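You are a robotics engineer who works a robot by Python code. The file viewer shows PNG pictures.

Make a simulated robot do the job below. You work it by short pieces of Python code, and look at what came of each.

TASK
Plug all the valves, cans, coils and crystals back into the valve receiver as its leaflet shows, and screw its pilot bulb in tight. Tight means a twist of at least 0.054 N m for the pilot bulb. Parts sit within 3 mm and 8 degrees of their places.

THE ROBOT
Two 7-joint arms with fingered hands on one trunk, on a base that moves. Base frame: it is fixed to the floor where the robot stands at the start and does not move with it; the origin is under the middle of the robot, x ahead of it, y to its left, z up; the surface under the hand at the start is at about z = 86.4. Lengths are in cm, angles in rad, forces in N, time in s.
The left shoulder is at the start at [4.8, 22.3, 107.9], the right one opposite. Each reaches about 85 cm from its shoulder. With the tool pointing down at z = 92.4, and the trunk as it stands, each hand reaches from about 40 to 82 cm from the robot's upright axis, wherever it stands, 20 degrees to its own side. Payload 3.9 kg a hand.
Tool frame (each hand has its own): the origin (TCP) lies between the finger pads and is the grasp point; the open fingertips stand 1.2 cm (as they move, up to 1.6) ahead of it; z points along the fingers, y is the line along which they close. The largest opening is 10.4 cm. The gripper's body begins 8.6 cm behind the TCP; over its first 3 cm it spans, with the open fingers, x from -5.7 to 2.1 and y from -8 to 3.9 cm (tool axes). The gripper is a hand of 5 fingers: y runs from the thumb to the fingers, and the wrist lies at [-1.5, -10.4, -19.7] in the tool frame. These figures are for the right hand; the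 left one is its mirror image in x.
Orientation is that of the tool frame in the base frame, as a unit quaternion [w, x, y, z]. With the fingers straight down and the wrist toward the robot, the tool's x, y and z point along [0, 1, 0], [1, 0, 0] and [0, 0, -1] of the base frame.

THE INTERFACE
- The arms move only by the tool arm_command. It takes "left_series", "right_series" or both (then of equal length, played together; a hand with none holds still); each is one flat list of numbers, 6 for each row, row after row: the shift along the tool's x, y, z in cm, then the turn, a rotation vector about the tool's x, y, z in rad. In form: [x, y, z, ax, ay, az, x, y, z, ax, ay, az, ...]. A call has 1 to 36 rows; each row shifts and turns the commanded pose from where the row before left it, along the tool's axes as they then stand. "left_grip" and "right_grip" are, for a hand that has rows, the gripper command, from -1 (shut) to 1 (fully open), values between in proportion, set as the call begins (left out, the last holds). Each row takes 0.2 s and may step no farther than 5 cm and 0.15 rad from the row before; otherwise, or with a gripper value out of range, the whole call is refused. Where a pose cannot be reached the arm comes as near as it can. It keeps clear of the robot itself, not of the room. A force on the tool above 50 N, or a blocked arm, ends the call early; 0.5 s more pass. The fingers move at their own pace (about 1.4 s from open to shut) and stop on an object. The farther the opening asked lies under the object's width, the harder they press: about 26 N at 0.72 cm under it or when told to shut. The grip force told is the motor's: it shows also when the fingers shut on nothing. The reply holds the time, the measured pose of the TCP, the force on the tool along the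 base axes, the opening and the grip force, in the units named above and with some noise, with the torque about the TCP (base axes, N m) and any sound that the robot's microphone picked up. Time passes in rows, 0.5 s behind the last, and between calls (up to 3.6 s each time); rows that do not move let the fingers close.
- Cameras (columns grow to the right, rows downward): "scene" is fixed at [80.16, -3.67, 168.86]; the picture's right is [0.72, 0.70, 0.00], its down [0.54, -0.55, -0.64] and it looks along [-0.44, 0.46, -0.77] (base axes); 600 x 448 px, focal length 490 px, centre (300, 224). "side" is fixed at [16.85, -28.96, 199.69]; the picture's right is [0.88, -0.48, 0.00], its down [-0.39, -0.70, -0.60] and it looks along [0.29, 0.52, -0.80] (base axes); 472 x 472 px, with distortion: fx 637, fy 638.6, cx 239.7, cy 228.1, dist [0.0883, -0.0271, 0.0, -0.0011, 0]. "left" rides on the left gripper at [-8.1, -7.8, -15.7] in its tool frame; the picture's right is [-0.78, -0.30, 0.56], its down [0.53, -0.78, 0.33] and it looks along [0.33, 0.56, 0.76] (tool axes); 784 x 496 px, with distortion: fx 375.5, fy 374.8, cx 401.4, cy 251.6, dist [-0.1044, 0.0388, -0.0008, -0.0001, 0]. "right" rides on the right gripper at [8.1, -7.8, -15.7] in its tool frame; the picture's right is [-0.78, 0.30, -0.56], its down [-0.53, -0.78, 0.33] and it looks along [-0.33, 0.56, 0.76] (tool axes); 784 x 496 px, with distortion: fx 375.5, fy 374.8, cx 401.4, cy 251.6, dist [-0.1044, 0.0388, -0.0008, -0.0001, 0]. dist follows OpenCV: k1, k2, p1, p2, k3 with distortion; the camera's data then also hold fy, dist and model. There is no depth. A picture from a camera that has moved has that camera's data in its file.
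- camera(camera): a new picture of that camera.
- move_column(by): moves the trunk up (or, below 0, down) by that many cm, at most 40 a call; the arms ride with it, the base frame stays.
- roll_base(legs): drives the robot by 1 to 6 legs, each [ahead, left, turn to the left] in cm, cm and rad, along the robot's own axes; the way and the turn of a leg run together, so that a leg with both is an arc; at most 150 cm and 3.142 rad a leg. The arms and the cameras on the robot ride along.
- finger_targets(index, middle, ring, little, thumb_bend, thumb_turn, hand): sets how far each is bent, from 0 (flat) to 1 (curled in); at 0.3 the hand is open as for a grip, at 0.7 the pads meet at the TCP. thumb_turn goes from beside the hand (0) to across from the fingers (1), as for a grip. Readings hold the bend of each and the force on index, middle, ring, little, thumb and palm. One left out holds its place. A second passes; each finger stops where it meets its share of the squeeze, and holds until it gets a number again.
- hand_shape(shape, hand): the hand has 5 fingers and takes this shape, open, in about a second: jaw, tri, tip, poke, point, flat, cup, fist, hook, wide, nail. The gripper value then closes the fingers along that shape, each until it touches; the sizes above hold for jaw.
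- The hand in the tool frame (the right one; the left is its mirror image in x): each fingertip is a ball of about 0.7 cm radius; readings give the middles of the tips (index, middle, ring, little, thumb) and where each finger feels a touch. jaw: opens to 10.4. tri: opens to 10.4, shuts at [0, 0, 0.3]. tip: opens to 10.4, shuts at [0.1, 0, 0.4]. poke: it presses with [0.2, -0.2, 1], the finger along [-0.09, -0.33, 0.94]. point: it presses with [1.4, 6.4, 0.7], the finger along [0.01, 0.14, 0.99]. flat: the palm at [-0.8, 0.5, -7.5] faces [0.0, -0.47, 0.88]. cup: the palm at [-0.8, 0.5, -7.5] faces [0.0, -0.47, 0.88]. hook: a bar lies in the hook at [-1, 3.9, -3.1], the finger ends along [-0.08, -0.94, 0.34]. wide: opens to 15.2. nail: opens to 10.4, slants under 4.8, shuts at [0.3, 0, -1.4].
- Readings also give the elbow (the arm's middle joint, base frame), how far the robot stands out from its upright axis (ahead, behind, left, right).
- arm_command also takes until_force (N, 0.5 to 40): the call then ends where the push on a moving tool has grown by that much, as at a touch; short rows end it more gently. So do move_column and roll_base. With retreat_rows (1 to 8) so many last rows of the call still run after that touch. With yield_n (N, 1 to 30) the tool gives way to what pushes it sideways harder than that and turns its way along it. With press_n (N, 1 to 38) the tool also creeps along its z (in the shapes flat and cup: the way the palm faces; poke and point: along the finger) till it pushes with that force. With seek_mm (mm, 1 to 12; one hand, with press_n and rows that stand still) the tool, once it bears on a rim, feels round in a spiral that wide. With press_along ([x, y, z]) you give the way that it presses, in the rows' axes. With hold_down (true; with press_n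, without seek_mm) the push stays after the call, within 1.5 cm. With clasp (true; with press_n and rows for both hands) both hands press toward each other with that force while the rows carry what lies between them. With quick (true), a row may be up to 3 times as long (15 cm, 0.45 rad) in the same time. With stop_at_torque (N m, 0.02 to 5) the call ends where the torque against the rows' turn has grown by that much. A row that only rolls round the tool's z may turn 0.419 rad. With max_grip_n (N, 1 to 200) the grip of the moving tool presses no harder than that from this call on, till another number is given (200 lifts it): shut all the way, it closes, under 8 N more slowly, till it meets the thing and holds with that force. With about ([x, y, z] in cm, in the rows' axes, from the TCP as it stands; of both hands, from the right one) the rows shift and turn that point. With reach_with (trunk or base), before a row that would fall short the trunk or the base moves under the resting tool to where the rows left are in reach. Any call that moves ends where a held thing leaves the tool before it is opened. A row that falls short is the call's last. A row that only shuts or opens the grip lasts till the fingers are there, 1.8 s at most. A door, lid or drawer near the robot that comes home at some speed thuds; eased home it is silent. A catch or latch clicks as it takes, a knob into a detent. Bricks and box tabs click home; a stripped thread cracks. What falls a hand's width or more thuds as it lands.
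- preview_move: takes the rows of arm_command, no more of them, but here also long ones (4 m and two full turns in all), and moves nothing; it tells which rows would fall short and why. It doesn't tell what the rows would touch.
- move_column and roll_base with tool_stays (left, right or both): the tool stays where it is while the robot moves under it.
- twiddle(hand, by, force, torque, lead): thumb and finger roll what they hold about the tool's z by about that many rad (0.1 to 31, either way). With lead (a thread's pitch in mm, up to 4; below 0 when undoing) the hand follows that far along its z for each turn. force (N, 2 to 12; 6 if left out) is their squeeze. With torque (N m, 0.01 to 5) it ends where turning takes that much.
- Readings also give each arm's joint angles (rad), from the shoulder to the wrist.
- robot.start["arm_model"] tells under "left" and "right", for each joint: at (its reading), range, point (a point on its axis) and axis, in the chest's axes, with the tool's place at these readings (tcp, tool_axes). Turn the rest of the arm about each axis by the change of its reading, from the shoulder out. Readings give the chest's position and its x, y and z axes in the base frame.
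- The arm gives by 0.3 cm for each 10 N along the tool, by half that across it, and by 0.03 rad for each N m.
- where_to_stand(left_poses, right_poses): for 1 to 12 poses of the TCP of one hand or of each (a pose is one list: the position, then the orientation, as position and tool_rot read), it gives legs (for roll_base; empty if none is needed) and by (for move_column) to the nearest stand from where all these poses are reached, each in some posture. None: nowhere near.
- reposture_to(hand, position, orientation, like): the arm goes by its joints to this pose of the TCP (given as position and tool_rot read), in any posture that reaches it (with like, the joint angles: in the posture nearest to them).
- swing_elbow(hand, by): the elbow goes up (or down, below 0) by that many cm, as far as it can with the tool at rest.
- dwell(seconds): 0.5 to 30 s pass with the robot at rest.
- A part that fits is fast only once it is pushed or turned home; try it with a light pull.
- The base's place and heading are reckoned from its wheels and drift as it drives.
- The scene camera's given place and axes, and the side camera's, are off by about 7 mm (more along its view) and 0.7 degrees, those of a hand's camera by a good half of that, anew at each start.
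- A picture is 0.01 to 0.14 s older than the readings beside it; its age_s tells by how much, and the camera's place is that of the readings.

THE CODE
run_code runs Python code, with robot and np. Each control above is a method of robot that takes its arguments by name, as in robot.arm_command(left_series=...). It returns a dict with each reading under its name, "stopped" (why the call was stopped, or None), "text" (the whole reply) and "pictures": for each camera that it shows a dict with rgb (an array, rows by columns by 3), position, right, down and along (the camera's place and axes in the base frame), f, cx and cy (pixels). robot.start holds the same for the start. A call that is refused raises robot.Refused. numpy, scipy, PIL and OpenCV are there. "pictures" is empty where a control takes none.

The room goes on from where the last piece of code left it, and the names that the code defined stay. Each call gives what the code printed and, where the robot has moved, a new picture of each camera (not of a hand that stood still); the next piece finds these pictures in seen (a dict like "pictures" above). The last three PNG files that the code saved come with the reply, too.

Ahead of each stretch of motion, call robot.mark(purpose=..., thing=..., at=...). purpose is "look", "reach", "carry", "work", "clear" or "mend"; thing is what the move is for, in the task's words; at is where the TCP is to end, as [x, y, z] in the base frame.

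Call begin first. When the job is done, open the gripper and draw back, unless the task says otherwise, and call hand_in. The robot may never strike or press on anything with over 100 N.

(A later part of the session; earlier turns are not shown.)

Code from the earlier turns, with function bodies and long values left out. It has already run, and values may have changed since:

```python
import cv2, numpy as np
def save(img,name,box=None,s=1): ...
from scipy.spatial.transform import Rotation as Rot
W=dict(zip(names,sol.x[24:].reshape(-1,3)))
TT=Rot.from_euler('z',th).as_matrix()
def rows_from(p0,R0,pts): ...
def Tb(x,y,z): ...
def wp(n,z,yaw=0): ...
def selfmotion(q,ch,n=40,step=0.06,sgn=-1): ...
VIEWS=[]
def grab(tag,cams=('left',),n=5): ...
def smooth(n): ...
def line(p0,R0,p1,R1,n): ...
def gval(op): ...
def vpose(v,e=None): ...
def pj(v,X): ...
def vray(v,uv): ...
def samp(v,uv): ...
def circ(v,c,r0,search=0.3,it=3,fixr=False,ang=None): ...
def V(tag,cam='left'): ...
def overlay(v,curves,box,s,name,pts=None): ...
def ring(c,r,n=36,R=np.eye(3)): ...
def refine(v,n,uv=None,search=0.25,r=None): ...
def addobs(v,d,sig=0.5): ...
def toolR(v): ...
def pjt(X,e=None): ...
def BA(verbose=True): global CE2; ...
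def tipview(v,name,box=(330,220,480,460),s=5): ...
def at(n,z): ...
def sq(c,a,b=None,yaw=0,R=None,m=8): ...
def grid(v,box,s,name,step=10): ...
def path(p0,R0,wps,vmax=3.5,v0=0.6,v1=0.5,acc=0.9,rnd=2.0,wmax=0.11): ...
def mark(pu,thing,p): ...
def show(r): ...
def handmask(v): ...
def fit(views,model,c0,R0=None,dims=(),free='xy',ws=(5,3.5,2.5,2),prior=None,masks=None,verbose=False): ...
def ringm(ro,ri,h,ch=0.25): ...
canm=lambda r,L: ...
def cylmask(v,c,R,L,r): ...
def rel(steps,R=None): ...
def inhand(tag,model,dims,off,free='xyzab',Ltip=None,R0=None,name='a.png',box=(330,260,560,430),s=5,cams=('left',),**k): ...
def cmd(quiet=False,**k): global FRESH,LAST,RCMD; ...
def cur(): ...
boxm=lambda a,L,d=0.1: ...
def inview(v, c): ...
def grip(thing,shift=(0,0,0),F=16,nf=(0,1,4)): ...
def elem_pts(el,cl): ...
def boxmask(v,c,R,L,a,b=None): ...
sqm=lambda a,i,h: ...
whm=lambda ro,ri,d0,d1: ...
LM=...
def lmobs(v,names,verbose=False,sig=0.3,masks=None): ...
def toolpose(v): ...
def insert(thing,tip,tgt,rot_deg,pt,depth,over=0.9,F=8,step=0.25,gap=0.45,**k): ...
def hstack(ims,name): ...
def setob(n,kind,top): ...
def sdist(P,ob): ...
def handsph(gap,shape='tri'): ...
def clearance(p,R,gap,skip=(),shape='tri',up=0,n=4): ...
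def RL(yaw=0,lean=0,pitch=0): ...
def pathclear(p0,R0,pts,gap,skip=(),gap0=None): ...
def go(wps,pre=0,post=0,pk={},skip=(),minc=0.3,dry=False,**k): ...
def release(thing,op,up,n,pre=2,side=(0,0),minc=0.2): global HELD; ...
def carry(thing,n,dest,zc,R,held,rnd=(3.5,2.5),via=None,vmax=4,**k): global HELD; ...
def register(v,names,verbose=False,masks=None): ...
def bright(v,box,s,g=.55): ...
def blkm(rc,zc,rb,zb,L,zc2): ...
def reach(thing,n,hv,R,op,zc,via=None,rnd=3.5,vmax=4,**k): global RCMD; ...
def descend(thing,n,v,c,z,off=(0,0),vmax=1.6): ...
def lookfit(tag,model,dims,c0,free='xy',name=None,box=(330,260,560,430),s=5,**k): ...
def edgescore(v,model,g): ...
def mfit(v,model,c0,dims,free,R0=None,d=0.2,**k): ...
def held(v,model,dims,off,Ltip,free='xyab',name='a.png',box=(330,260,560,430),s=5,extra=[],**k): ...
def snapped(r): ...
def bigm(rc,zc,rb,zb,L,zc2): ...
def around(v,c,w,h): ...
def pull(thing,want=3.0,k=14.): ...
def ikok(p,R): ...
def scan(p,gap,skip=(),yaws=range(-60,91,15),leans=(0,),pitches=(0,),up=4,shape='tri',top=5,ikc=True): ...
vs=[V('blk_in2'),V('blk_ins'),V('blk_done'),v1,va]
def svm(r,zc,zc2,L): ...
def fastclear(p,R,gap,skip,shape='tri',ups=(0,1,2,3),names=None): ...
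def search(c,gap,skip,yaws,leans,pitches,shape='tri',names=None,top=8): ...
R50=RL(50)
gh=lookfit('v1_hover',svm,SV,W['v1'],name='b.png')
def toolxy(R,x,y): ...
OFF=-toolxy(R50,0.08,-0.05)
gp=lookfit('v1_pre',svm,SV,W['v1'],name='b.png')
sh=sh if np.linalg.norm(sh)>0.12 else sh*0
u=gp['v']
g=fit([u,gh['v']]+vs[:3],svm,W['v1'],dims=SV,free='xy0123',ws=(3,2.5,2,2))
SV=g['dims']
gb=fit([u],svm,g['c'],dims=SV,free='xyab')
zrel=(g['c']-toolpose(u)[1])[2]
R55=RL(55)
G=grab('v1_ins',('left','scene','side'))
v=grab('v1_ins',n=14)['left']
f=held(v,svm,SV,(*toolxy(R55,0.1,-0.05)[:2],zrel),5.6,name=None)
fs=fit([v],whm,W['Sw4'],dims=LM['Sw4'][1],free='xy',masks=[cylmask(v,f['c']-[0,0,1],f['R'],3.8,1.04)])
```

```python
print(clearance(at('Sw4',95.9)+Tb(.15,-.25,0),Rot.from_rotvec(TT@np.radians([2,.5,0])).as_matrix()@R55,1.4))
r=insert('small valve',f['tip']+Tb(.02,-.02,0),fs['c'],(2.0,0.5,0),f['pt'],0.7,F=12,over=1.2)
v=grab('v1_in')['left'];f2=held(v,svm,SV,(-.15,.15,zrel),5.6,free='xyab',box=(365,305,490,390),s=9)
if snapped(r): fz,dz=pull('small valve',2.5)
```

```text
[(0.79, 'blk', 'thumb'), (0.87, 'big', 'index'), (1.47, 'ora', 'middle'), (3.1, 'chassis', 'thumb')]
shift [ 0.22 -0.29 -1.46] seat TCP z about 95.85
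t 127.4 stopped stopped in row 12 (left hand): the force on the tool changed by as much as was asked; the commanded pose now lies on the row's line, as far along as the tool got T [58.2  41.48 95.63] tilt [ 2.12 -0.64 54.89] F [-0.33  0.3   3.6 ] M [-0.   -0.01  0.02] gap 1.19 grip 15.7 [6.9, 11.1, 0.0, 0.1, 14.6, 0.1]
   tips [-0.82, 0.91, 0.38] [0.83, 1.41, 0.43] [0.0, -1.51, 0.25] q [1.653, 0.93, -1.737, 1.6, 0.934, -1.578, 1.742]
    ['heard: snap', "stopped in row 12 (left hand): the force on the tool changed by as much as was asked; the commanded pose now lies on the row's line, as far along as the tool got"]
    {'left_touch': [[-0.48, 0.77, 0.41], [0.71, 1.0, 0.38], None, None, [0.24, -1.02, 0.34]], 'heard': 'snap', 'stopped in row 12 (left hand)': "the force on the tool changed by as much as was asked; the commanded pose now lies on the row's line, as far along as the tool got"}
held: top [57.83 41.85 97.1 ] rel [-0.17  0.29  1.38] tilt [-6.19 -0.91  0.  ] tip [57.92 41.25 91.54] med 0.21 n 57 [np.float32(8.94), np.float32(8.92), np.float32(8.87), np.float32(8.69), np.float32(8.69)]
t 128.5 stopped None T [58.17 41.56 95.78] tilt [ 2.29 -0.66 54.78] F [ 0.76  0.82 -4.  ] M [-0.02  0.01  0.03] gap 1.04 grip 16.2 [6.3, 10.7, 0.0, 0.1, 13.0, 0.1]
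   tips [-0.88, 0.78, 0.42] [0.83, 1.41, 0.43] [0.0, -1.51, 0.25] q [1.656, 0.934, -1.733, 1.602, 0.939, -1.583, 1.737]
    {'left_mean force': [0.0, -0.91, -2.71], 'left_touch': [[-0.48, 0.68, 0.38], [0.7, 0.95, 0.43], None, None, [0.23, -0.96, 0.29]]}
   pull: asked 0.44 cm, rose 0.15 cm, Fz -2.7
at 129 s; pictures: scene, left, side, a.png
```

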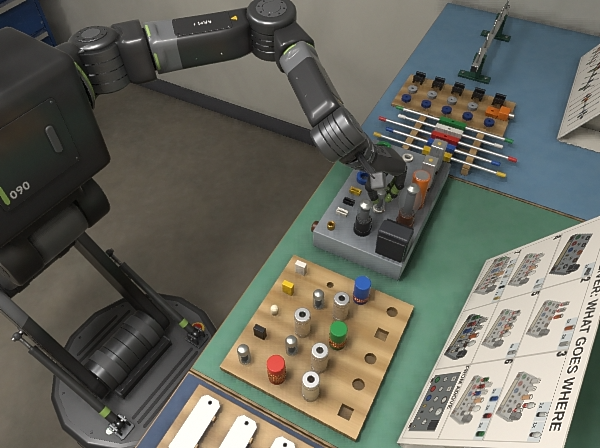

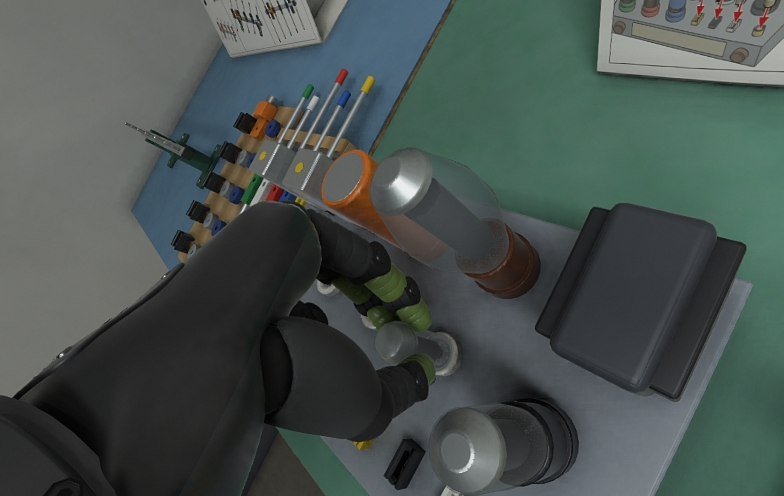

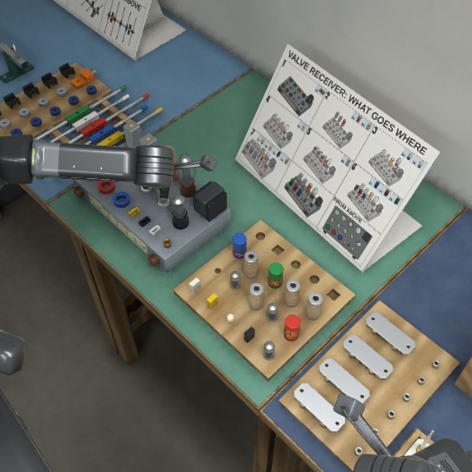

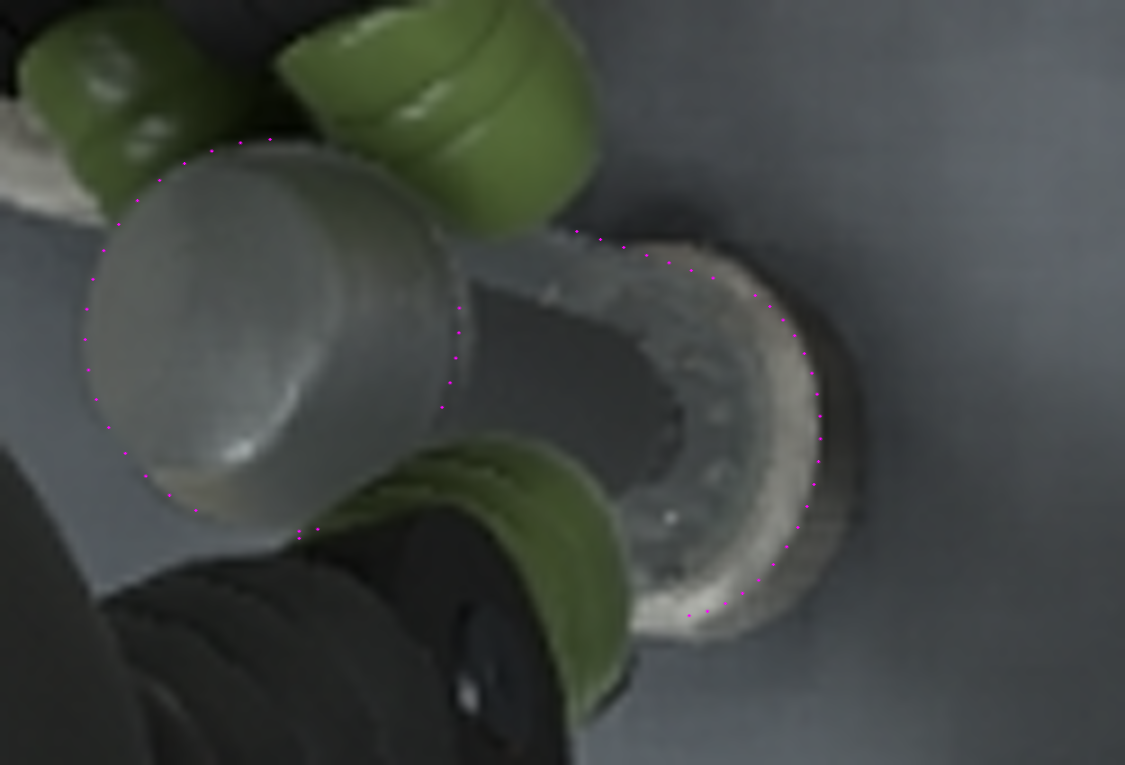

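```python
setob('v1','sv',at('Sw4',97.15))
release('small valve',3.0,7.0,'v1');G=grab('v1_done',('left','scene','side'))
for n in ['shA','shB','shC','shD']: setob(n,'sh',W[n])
for n in ['v2','v3','v4']: setob(n,'sv',W[n])
search(at('v2',90.75),3.0,('v2',),range(45,91,5),(0,10,20),(-10,0,10),names=['shA','shB','blu','grn','xy','xw','bulb','board'],top=6)
save(G['left']['rgb'],'a.png',(380,220,680,480),4.5)
```

```text
clearance [(0.74, 'blk', 'thumb', 0), (0.83, 'ora', 'middle', 0), (0.94, 'big', 'index', 0), (2.03, 'v1', 'ring', 0)]
t 132.2 stopped None T [ 58.33  41.55 102.99] tilt [ 2.38 -0.59 54.89] F [ 1.15 -0.33  0.4 ] M [ 0.02 -0.01  0.04] gap 3.07 grip 0.1 [0.0, 0.0, 0.0, 0.1, 0.1, 0.1]
   tips [-0.94, 2.24, 0.43] [0.77, 2.16, 0.37] [-0.04, -2.35, 0.3] q [1.758, 0.93, -1.656, 1.59, 0.995, -1.703, 1.634]
   rows 7 err [ 0.1  -0.01  0.21]
    ((0.97, 'shA', 'index'), 65, 0, 10) (0.0, 'j6 0.51')
    ((0.86, 'shB', 'thumb'), 70, 0, 10) (0.0, 'j6 0.49')
    ((0.75, 'shB', 'thumb'), 75, 0, 10) (0.0, 'j6 0.47')
    ((0.82, 'shB', 'thumb'), 90, 20, 10) (0.01, 'j6 0.22')
    ((0.73, 'shB', 'thumb'), 90, 10, 10) (0.0, 'j6 0.35')
    ((0.68, 'shB', 'thumb'), 80, 0, 10) (0.0, 'j6 0.46')
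at 132 s; pictures: scene, left, side, a.png
```

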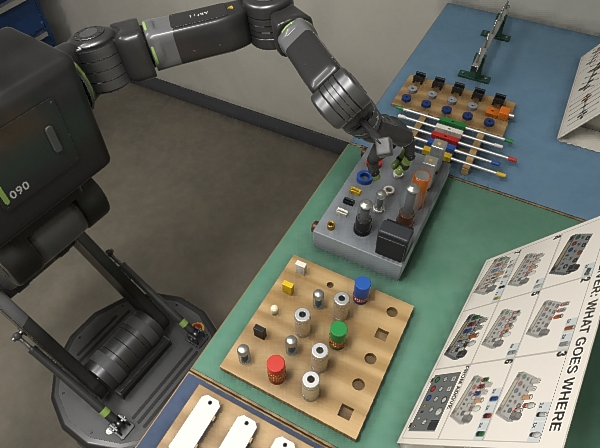

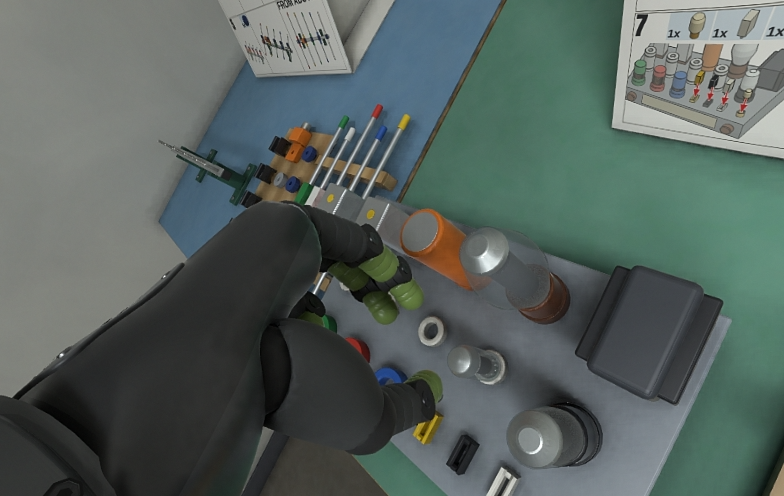

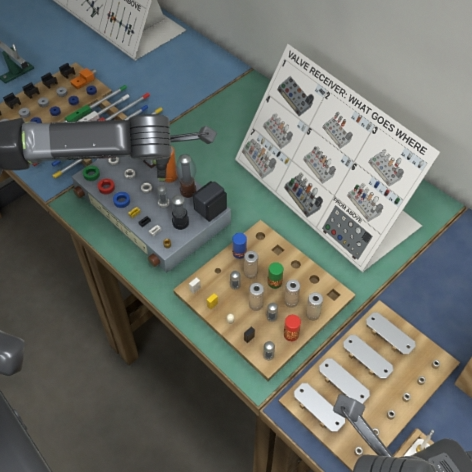

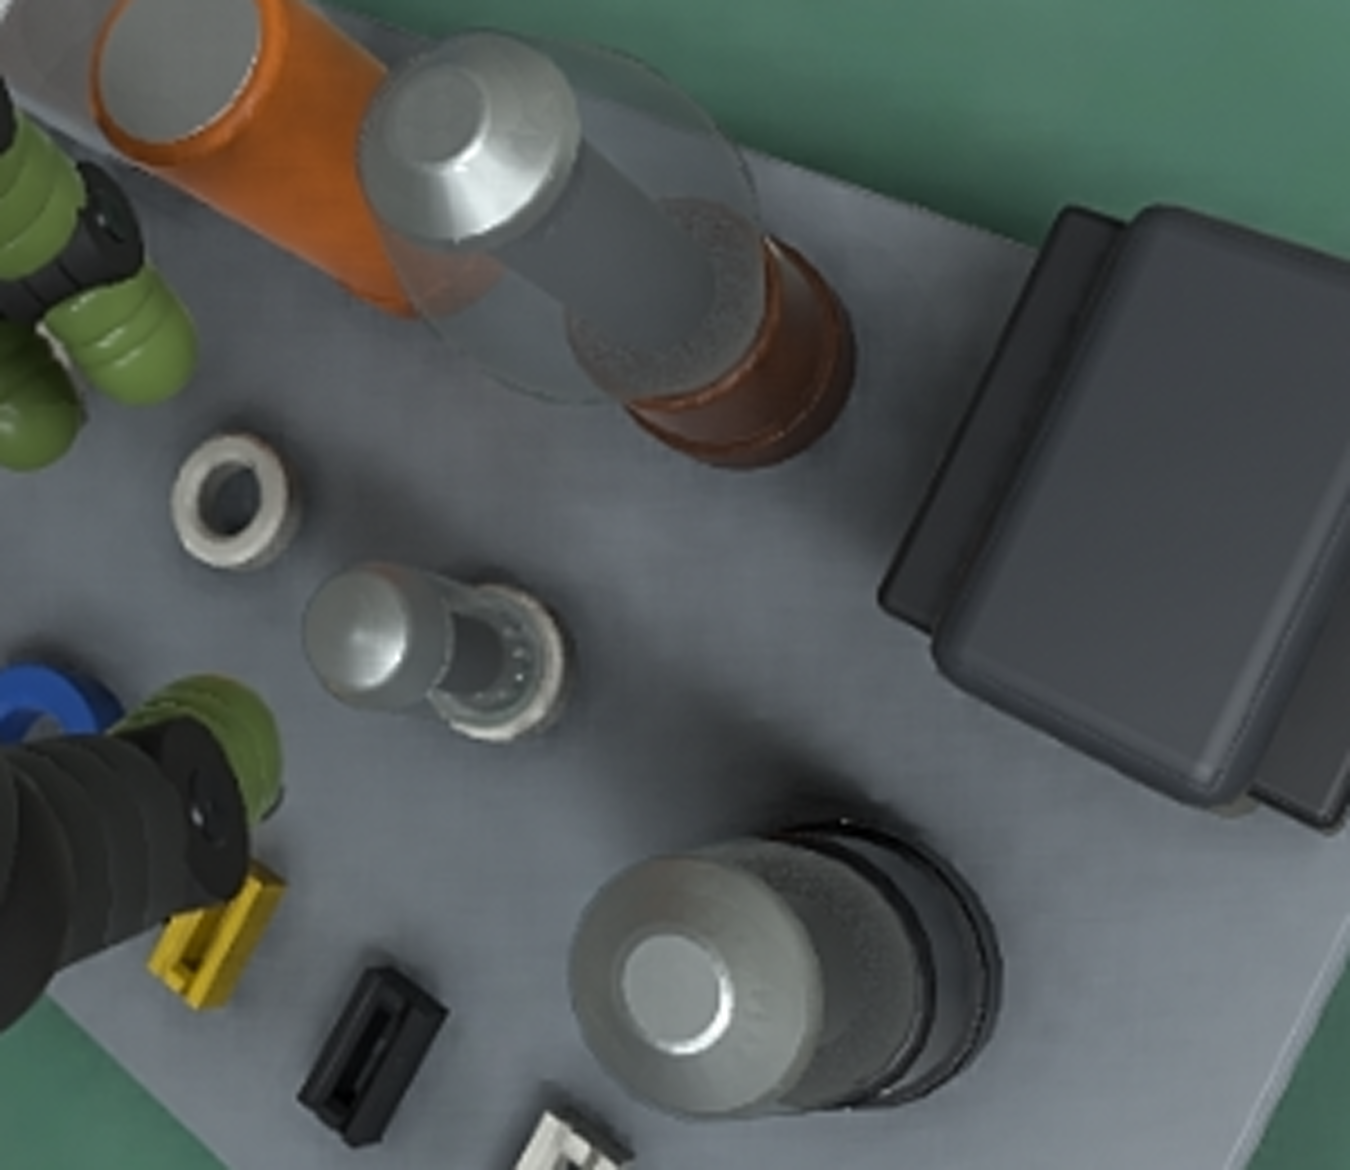

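```python
def regv(v,names):
    register(v,[n for n in names if n in LM and n not in GONE])
GONE={'Sblk','Sbrn','Sw4'}
BOARD=['shA','shB','shC','shD','blu','grn','red']
def pick(thing,n,model,dims,R,op,zg,zh,zc,nat=(0.1,-0.1),F=16,via=None,nf=(0,1,4),rnd=4,maxmed=0.55):
    """zg: height of the point between the pads"""
    off=R@np.array([nat[0],nat[1],.35]);OFF=-(off@TT)
    reach(thing,n,at(n,zh)+Tb(OFF[0],OFF[1],0),R,op,zc,via=via,rnd=rnd)
    v=grab(n+'_hover')['left'];regv(v,[b for b in BOARD if b!=n])
    g,sc=mfit(v,model,W[n],dims,'xy',d=0.12);print(n,'seen',(g['c']-W[n])@TT,'med %.2f'%g['med'],sc[:3])
    overlay(v,g['pts'],(330,260,560,430),4,'c.png')
    if np.linalg.norm(g['c']-W[n])>0.3 or g['med']>maxmed: raise RuntimeError('check the fit')
    descend(thing,n,v,g['c'],zg+OFF[2],off=OFF[:2])
    v=grab(n+'_pre')['left'];regv(v,[b for b in BOARD if b!=n])
    g,sc=mfit(v,model,W[n],dims,'xy',d=0.12);rl=(g['c']-toolpose(v)[1])@TT
    gb=fit([v],model,g['c'],dims=dims,free='xyab',ws=(2.5,2));print(n,'rel',rl,'med %.2f'%g['med'],'tilt bias',np.degrees(gb['x'][3:5]))
    overlay(v,g['pts'],(330,260,560,430),4,'b.png')
    sh=(rl+OFF)*[1,1,0];sh=sh if np.linalg.norm(sh)>0.13 else sh*0
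    if np.linalg.norm(sh)>0.45: raise RuntimeError('off centre')
    if not grip(thing,sh,F=F,nf=nf): raise RuntimeError('grip')
    GONE.add(n);return rl-sh
R64=RL(64,0,5)
rl=pick('small valve','v2',svm,SV,R64,3.07,90.75,95.5,103)
```

```text
clearance [(1.36, 'shA', 'index', 10), (1.65, 'big', 'index', 1), (1.97, 'blk', 'thumb', 1), (2.44, 'shB', 'thumb', 10)]
t 134.9 stopped None T [55.99 17.55 95.56] tilt [-2.79  4.71 63.86] F [ 1.32 -0.48  0.  ] M [-0.01  0.    0.01] gap 3.07 grip 0.1 [0.1, 0.0, 0.0, 0.0, 0.0, 0.1]
   tips [-0.94, 2.24, 0.43] [0.77, 2.16, 0.37] [-0.04, -2.35, 0.3] q [1.726, 0.382, -1.81, 1.454, 1.279, -1.747, 2.246]
   rows 11 err [-0.07 -0.06  0.1 ]
registered on ['shA', 'shB', 'shC', 'blu', 'grn'] [-0.03 -0.09 -0.05] [-0.16  0.09  0.08] rms 0.45
v2 seen [ 0.02 -0.02  0.  ] med 0.13 [np.float32(8.21), np.float32(8.21), np.float32(8.21)]
clearance [(0.64, 'shA', 'index', 3), (0.66, 'shB', 'thumb', 3), (1.59, 'blu', 'index', 3), (1.78, 'v2', 'ring', 3)]
t 136.2 stopped None T [56.29 17.25 91.13] tilt [-2.62  4.68 63.75] F [ 0.28  0.23 -0.8 ] M [0.02 0.01 0.01] gap 3.07 grip 0.0 [0.0, 0.0, 0.1, 0.0, 0.1, 0.0]
   tips [-0.94, 2.24, 0.43] [0.77, 2.16, 0.37] [-0.04, -2.35, 0.3] q [1.644, 0.358, -1.85, 1.408, 1.225, -1.674, 2.269]
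   rows 4 err [-0.06 -0.15  0.07]
registered on ['shA', 'shB', 'shC', 'blu'] [ 0.03 -0.05 -0.02] [0.   0.13 0.01] rms 0.43
v2 rel [-0.18  0.09  1.37] med 0.36 tilt bias [0.46 1.06]
t 137.7 stopped None T [56.26 17.47 91.13] tilt [-2.69  4.78 63.86] F [-0.05  0.54  0.7 ] M [ 0.03 -0.01  0.  ] gap 1.65 grip 10.9 [1.8, 3.2, 0.0, 0.0, 5.2, 0.1]
   tips [-0.81, 1.11, 0.38] [0.96, 1.63, 0.41] [0.02, -1.25, 0.25] q [1.644, 0.363, -1.85, 1.412, 1.223, -1.674, 2.269]
    {'left_mean force': [0.15, -0.07, 0.09], 'left_touch': [[-0.41, 0.81, 0.32], [0.85, 1.11, 0.42], None, None, [0.08, -0.73, 0.18]]}
at 138 s; pictures: scene, left, side, c.png, b.png
```

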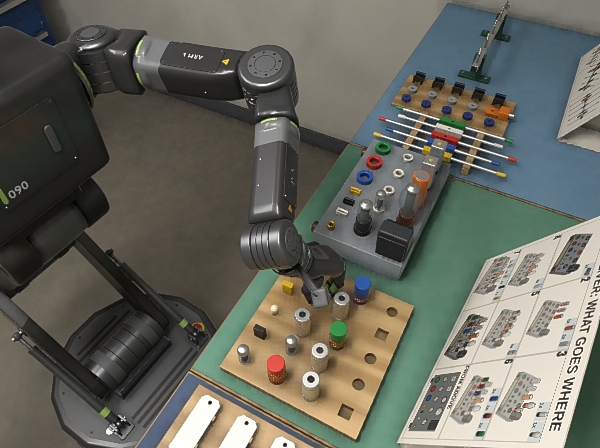

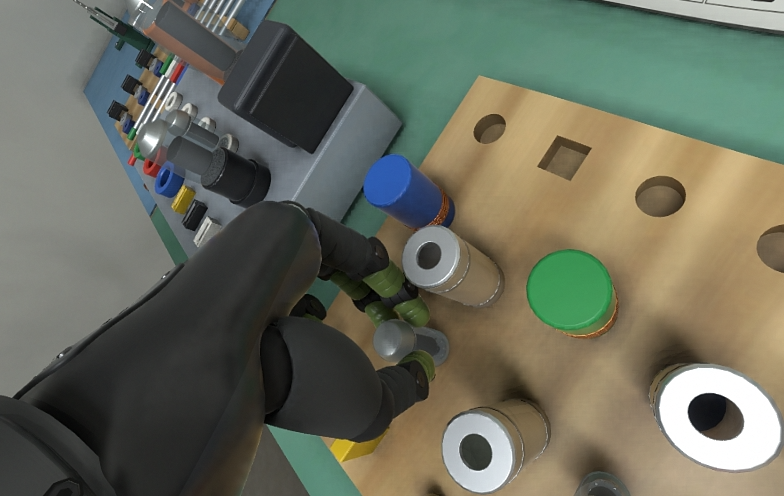

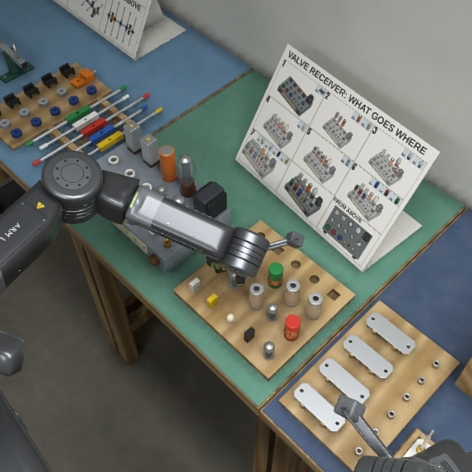

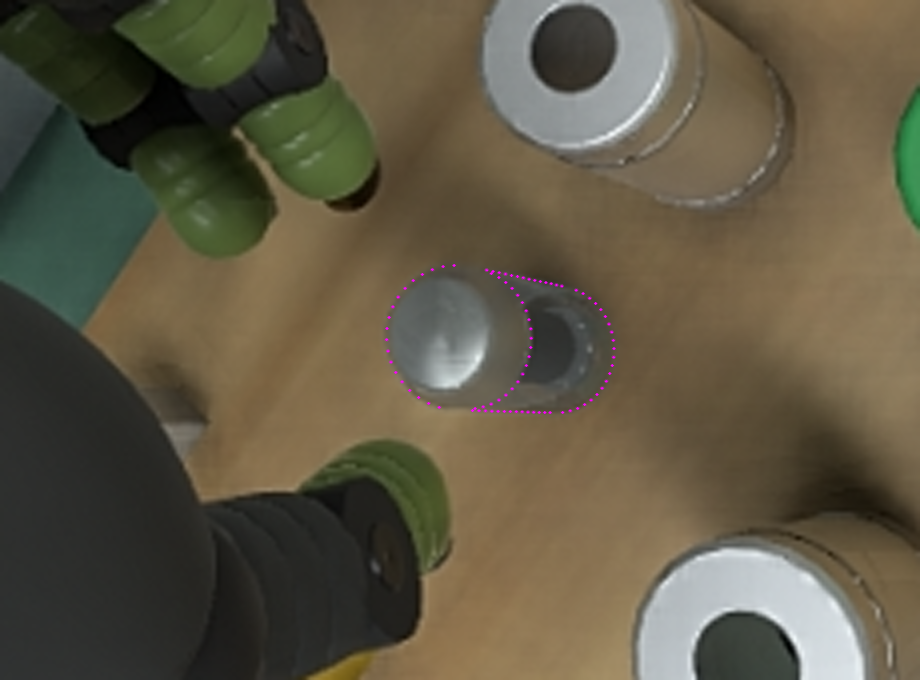

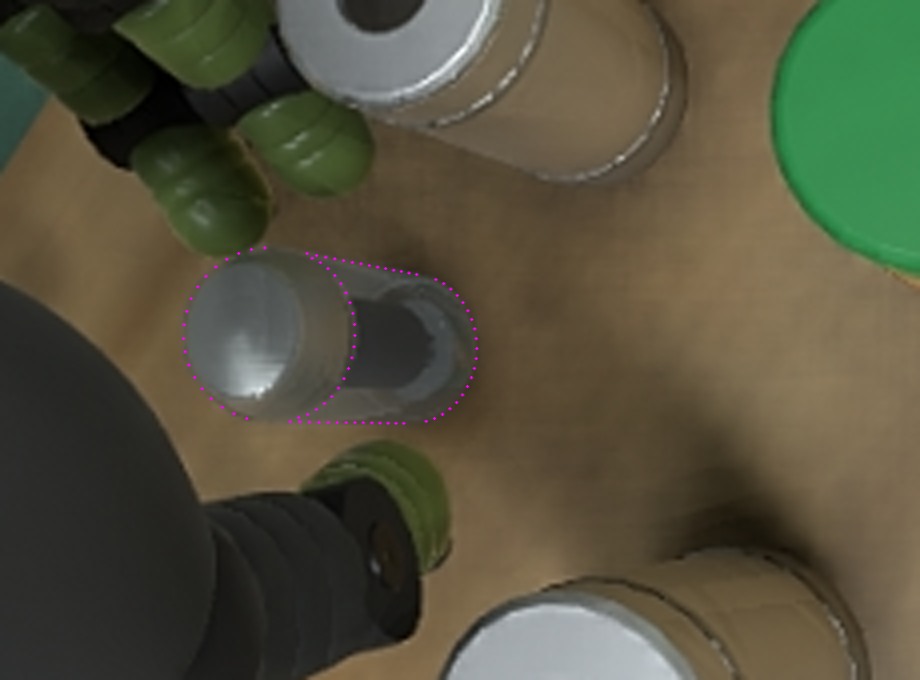

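```python
CH=['Tora','Tif1','Tif2','Sw1','Sw2','Sw3','Sblu','Sred','Sgrn']
def hover_sv(thing,n,sock,R,zrel,nat,zc=105.6,via=None,rnd=(4,2.0)):
    o=(R@np.array([nat[0],nat[1],0]))@TT
    carry(thing,n,at(sock,96.6+zrel)-Tb(o[0],o[1],0),zc,R,(1.05,-5.7+zrel,zrel),rnd=rnd,via=via)
    v=grab(n+'_ins',n=12)['left'];regv(v,CH)
    f=held(v,svm,SV,(o[0],o[1],zrel),5.6,name=None)
    fs=fit([v],whm,W[sock],dims=LM[sock][1],free='xy',masks=[cylmask(v,f['c']-[0,0,1],f['R'],3.8,1.04)]);print('socket',fs['c']@TT,W[sock]@TT,fs['med'],fs['n'])
    hstack([overlay(v,f['pts']+fs['pts'],(360,300,495,395),6.5,None),bright(v,(360,300,495,395),6.5,.8)],'a.png')
    return f,fs
f,fs=hover_sv('small valve','v2','Sw3',R64,rl[2],(0.25,0.05))
```

```text
clearance [(0.43, 'shA', 'index', 0), (0.95, 'shB', 'thumb', 0), (1.32, 'blk', 'held', 10), (1.75, 'ora', 'index', 17)]
t 142.0 stopped None T [58.07 47.61 97.63] tilt [-2.69  4.78 63.86] F [-0.67 -0.53  0.1 ] M [ 0.02 -0.01 -0.02] gap 1.19 grip 15.9 [6.2, 9.5, 0.0, 0.0, 13.5, 0.0]
   tips [-0.87, 1.06, 0.46] [0.83, 1.62, 0.35] [-0.03, -1.3, 0.32] q [1.82, 0.993, -1.897, 1.452, 1.15, -1.497, 1.689]
    {'left_touch': [[-0.56, 0.77, 0.45], [0.68, 1.28, 0.42], None, None, [0.06, -0.78, 0.27]]}
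   rows 18 err [ 0.05  0.32 -0.25]
registered on ['Tora', 'Tif1', 'Tif2', 'Sw1', 'Sw3'] [-0.06  0.17 -0.05] [-0.12  0.17  0.22] rms 3.13
held: top [57.63 48.11 98.97] rel [-0.2   0.46  1.37] tilt [-6.    1.02 -0.  ] tip [57.53 47.52 93.4 ] med 0.25 n 55 [np.float32(8.45), np.float32(8.36), np.float32(8.22), np.float32(7.56), np.float32(7.18)]
socket [57.81 47.46 92.36] [57.81 47.43 92.36] 0.23854507453537482 61
at 142 s; pictures: scene, left, side, a.png
```

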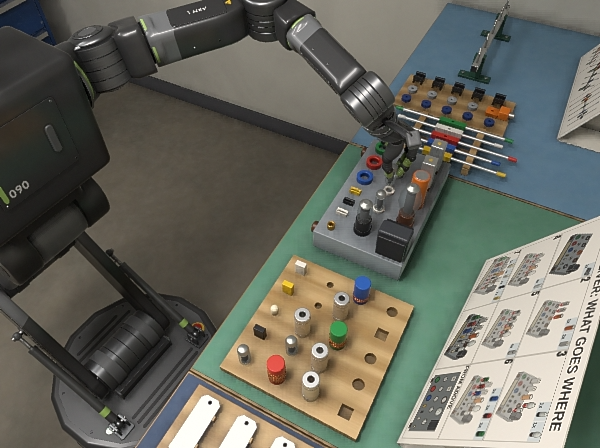

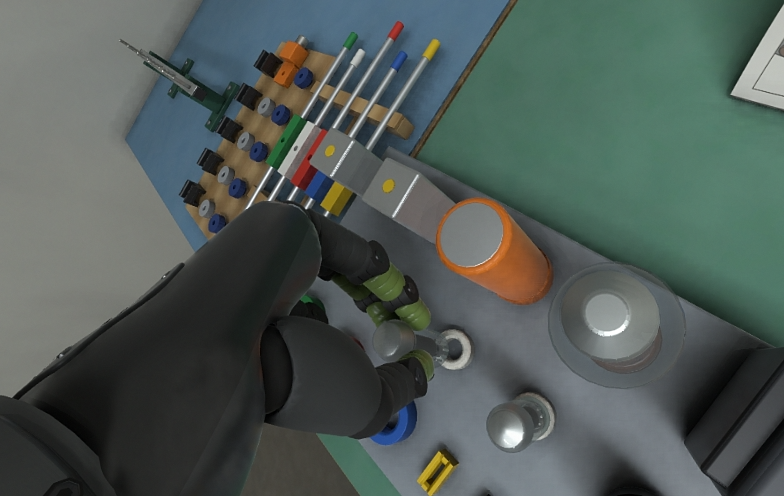

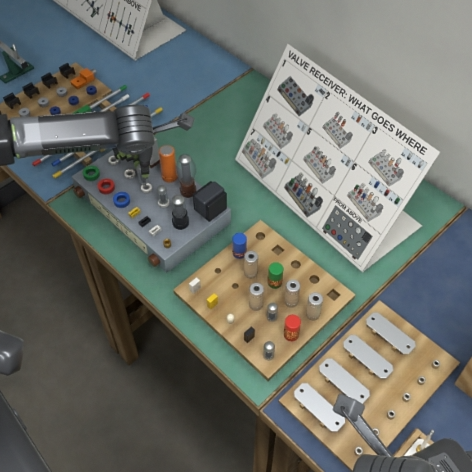

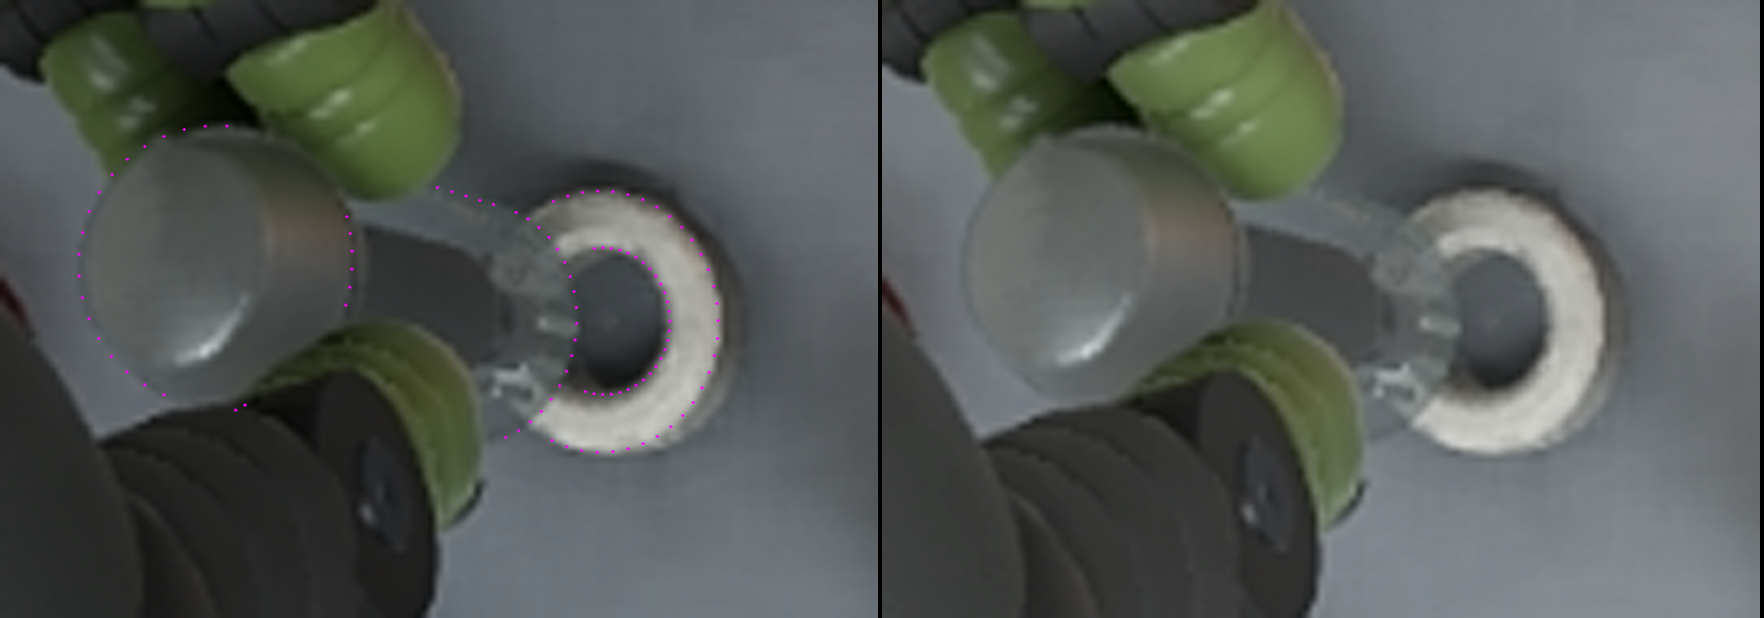

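```python
v=f['v'];v.pop('obs',None);v.pop('de',None)
for u,nms in ((V('v1_ins'),['Tora','Tif1','Tif2','Sw4']),(V('v1_done'),['Tora','Tif1','Tif2','Sw3']),(v,['Tora','Tif1','Tif2','Sw3'])):
    u.pop('obs',None);u.pop('de',None);lmobs(u,nms,True)
for u in VIEWS:
    if u['tag'] in('blk_ins','blk_in2','blk_done','big_ins','v1_pre','v2_pre') and u['cam']=='left': u.pop('obs',None)
Wold={k:x.copy() for k,x in W.items()}
nm=BA(True);print({n:(W[n]-Wold[n])@TT for n in ['Tora','Tif1','Tif2','Sw1','Sw2','Sw3','shA','shB']})
print({n:W[n]@TT for n in ['Tora','Tif1','Tif2','Sw1','Sw2','Sw3','shA','shB']})
f=held(v,svm,SV,(-.2,.45,rl[2]),5.6,name=None)
fs=fit([v],whm,W['Sw3'],dims=LM['Sw3'][1],free='xy',masks=[cylmask(v,f['c']-[0,0,1],f['R'],3.8,1.04)]);print('socket',fs['c']@TT,fs['med'])
```

```text
v1_ins Tora [ 0.21 -0.03  0.  ] 0.14 50
v1_ins Tif1 [0.22 0.18 0.  ] 0.11 42
v1_ins Tif2 [0.21 0.19 0.  ] 0.21 42
v1_ins Sw4 [0.12 0.03 0.  ] 0.24 98
v1_done Tora [ 0.12 -0.09  0.  ] 0.11 50
v1_done Tif1 [0.13 0.05 0.  ] 0.18 42
v1_done Tif2 [0.09 0.03 0.  ] 0.25 42
v1_done Sw3 [ 0.08 -0.    0.  ] 0.25 98
v2_ins Tora [ 0.23 -0.01  0.  ] 0.11 50
v2_ins Tif1 [0.25 0.19 0.  ] 0.24 42
v2_ins Tif2 [0.24 0.13 0.  ] 0.42 42
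v2_ins Sw3 [0.17 0.04 0.  ] 0.26 96
left [-0.2   0.3   0.11] [-0.15 -0.84  0.69]
right [-0.26 -0.22  0.04] [-0.01 -0.12 -0.12]
scene [ 0.19 -0.27  0.37] [-0.25  0.03  0.69]
side [-0.15 -0.17 -0.16] [-0.2  -0.26 -0.33]
after_drive left rms 0.57 [-0.    0.03  0.05] [ 0.02 -0.02 -0.01]
after_drive right rms 0.46
v1 left rms 0.71 [ 0.01 -0.02 -0.01] [-0.02  0.03 -0.  ]
v1 scene rms 0.73
v1 side rms 0.67
ora_hover left rms 0.16 [-0.03 -0.06  0.02] [-0.05  0.04  0.  ]
start left rms 0.47 [-0.01 -0.01  0.2 ] [ 0.15 -0.24 -0.12]
ora_pre left rms 0.18 [0.   0.02 0.01] [ 0.05 -0.01 -0.03]
ora_ins left rms 0.15 [0.01 0.   0.  ] [-0.01 -0.02 -0.05]
ora_in2 left rms 0.10 [ 0.03  0.03 -0.02] [ 0.04 -0.06 -0.01]
ora_done left rms 0.26 [-0.03 -0.04 -0.03] [-0.05  0.03  0.03]
if2_hover left rms 0.05 [ 0.   -0.01  0.  ] [-0.02 -0.    0.  ]
if2_pre left rms 0.12 [ 0.02 -0.03  0.01] [-0.06 -0.04  0.01]
if2_ins left rms 0.15 [-0.01 -0.06  0.01] [-0.05  0.07  0.08]
if2_done left rms 0.30 [0.08 0.03 0.05] [-0.01 -0.1  -0.06]
if1_hover left rms 0.64 [0.07 0.03 0.01] [ 0.07 -0.06 -0.03]
if1_pre left rms 0.15 [ 0.04  0.02 -0.  ] [ 0.04 -0.12  0.02]
if1_ins left rms 0.28 [ 0.02  0.04 -0.02] [ 0.02 -0.09 -0.03]
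if1_done left rms 0.24 [-0.01 -0.01  0.03] [-0.05  0.   -0.04]
v1_hover left rms 0.19 [0.03 0.   0.02] [-0.   -0.03  0.09]
v1_ins left rms 0.32 [-0.04  0.01 -0.04] [0.   0.07 0.05]
v1_done left rms 0.30 [ 0.01  0.01 -0.01] [-0.01 -0.    0.  ]
v2_hover left rms 0.29 [-0.02 -0.08 -0.03] [-0.11  0.02  0.05]
v2_ins left rms 0.47 [-0.1   0.   -0.02] [-0.01  0.06  0.08]
{'Tora': array([ 0.11,  0.08, -0.2 ]), 'Tif1': array([ 0.1 ,  0.14, -0.13]), 'Tif2': array([ 0.08,  0.07, -0.07]), 'Sw1': array([ 0.06,  0.08, -0.1 ]), 'Sw2': array([ 0.06,  0.07, -0.1 ]), 'Sw3': array([ 0.06,  0.06, -0.1 ]), 'shA': array([ 0.06,  0.06, -0.09]), 'shB': array([ 0.06,  0.06, -0.07])}
{'Tora': array([63.99, 46.71, 99.89]), 'Tif1': array([63.98, 58.71, 98.91]), 'Tif2': array([64.  , 52.9 , 98.91]), 'Sw1': array([57.88, 59.1 , 92.28]), 'Sw2': array([57.88, 53.31, 92.24]), 'Sw3': array([57.87, 47.49, 92.26]), 'shA': array([60.46, 17.47, 93.68]), 'shB': array([55.8 , 11.39, 93.69])}
held: top [57.76 48.04 99.08] rel [-0.19  0.46  1.37] tilt [-5.63  1.26  0.  ] tip [57.64 47.49 93.51] med 0.23 n 53 [np.float32(8.19), np.float32(7.88), np.float32(7.73), np.float32(7.12), np.float32(6.74)]
socket [57.86 47.49 92.26] 0.2490141875224693
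at 142 s; pictures: none, as the robot has not moved
```

```python
dm=np.mean([W[n]-Wold[n] for n in ['shA','shB']],0)
for n in ['v3','v4']: W[n]=W[n]+dm;setob(n,'sv',W[n])
for n in ['shA','shB','shC','shD']: setob(n,'sh',W[n])
for n in ['grn','blu','red']: setob(n,'coil',W[n])
for n in ['xw','xy','xb']: setob(n,(1.0,.5,3),W[n])
setob('ora','ora',W['Tora']);setob('if1',(1.37,1.37,7.5),W['Tif1']);setob('if2',(1.37,1.37,7.5),W['Tif2']);setob('big','big',at('Sbrn',102.6));setob('blk','blk',at('Sblk',99.9));setob('v1','sv',at('Sw4',97.1))
CZ=np.mean([W[n][2] for n in ['Sbrn','Sblk','Sblu','Sred']])-1.1;setob('chassis',(9.5,16,5),Tb(57.85,46.35,CZ));print(CZ)
def finish(thing,n,kind,top,r,op,up,want=2.5,side=(0,0)):
    if not snapped(r): print('NO SNAP');return False
    fz,dz=pull(thing,want)
    if fz>-1.3 or dz>0.35: print('PULL?');return False
    setob(n,kind,top);release(thing,op,up,n,side=side);return True
r=insert('small valve',f['tip'],fs['c'],(5.4,-1.3,0),f['pt'],0.7,F=12,over=1.2)
ok=finish('small valve','v2','sv',at('Sw3',97.1),r,3.0,7.2);GONE.add('Sw3')
G=grab('v2_done',('left','scene','side'));save(G['left']['rgb'],'a.png',(380,220,680,480),4)
```

```text
91.5233531032626
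shift [ 0.13 -0.39 -1.26] seat TCP z about 95.76
t 144.8 stopped stopped in row 12 (left hand): the force on the tool changed by as much as was asked; the commanded pose now lies on the row's line, as far along as the tool got T [58.42 47.14 95.74] tilt [ 0.97  0.12 63.91] F [ 0.69 -0.51  4.1 ] M [0.01 0.03 0.01] gap 1.19 grip 16.5 [6.2, 10.1, 0.0, 0.0, 14.4, 0.0]
   tips [-0.79, 0.88, 0.25] [0.83, 1.62, 0.35] [-0.03, -1.3, 0.32] q [1.782, 0.958, -1.941, 1.489, 1.049, -1.494, 1.794]
    ['heard: snap', "stopped in row 12 (left hand): the force on the tool changed by as much as was asked; the commanded pose now lies on the row's line, as far along as the tool got"]
    {'left_touch': [[-0.47, 0.56, 0.27], [0.74, 1.07, 0.39], None, None, [0.16, -0.78, 0.34]], 'heard': 'snap', 'stopped in row 12 (left hand)': "the force on the tool changed by as much as was asked; the commanded pose now lies on the row's line, as far along as the tool got"}
t 145.8 stopped None T [58.3  47.22 95.87] tilt [ 0.97  0.73 63.91] F [-0.63 -0.75 -6.2 ] M [-0.05  0.   -0.03] gap 1.32 grip 16.4 [4.6, 9.0, 0.1, 0.0, 13.1, 0.1]
   tips [-0.83, 1.02, 0.28] [0.88, 1.5, 0.41] [0.04, -1.29, 0.22] q [1.785, 0.962, -1.937, 1.491, 1.058, -1.501, 1.785]
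    {'left_mean force': [0.02, -0.31, -5.27], 'left_touch': [[-0.52, 0.69, 0.28], [0.76, 1.21, 0.38], None, None, [0.09, -0.84, 0.25]]}
   pull: asked 0.47 cm, rose 0.07 cm, Fz -5.3
clearance [(0.84, 'v1', 'thumb', 0), (1.47, 'ora', 'index', 0), (1.6, 'if2', 'index', 0), (2.02, 'v2', 'ring', 0)]
t 149.3 stopped None T [ 58.33  47.13 103.27] tilt [ 0.94  0.56 64.03] F [ 0.33 -0.3   0.4 ] M [0.02 0.02 0.  ] gap 3.17 grip 0.0 [0.0, 0.1, 0.0, 0.0, 0.1, 0.0]
   tips [-0.86, 2.22, 0.44] [0.9, 2.11, 0.41] [-0.06, -2.28, 0.31] q [1.892, 0.965, -1.861, 1.48, 1.1, -1.632, 1.679]
   rows 7 err [-0.    0.    0.31]
at 149 s; pictures: scene, left, side, a.png
```

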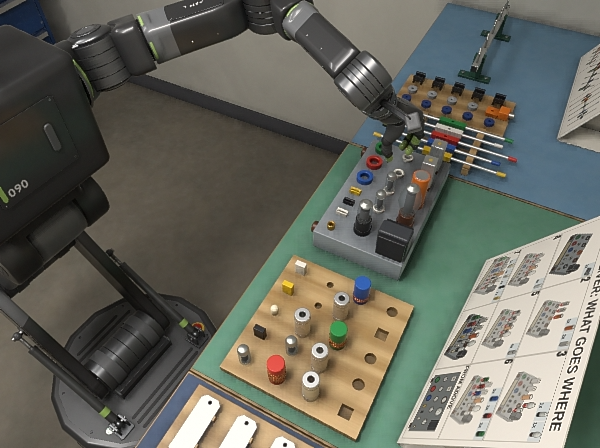

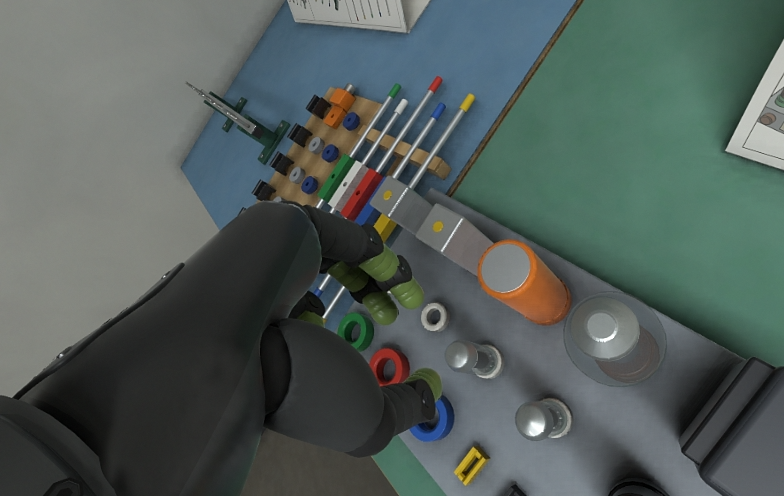

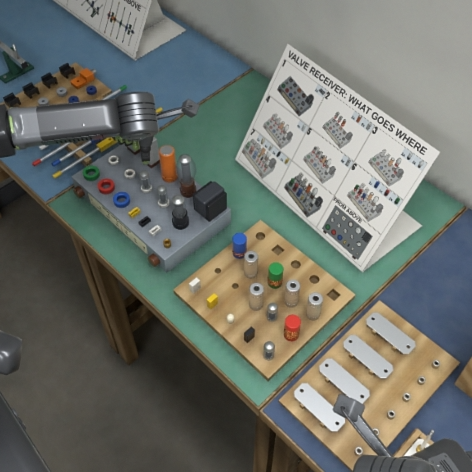

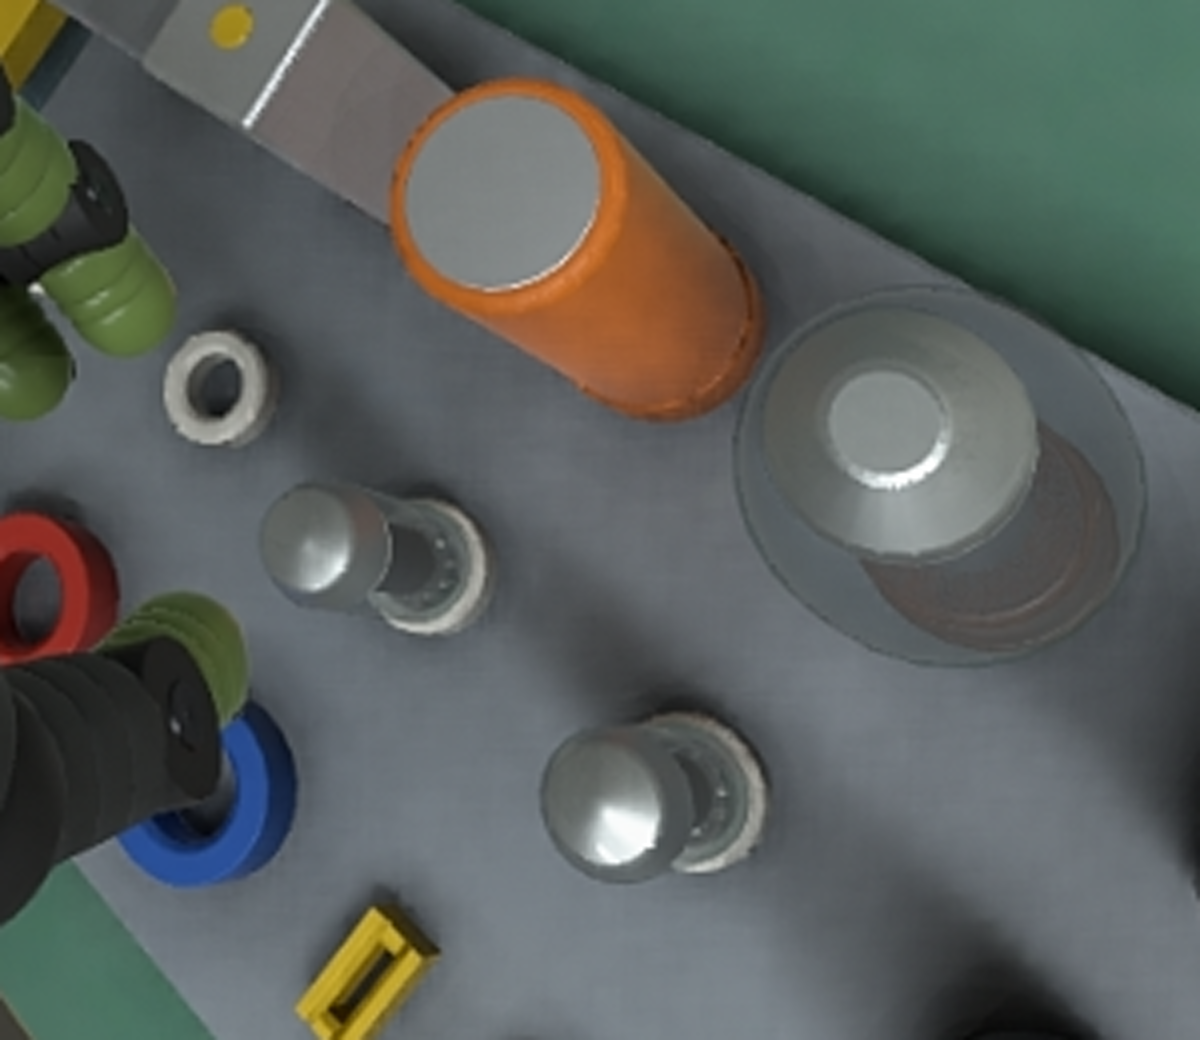

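```python
import inspect
print(cur())
```

```text
(array([ 42.88,  61.43, 103.37]), array([[-0.99,  0.17, -0.02],
       [ 0.17,  0.99,  0.01],
       [ 0.02,  0.01, -1.  ]]))
at 149 s; pictures: none, as the robot has not moved
```

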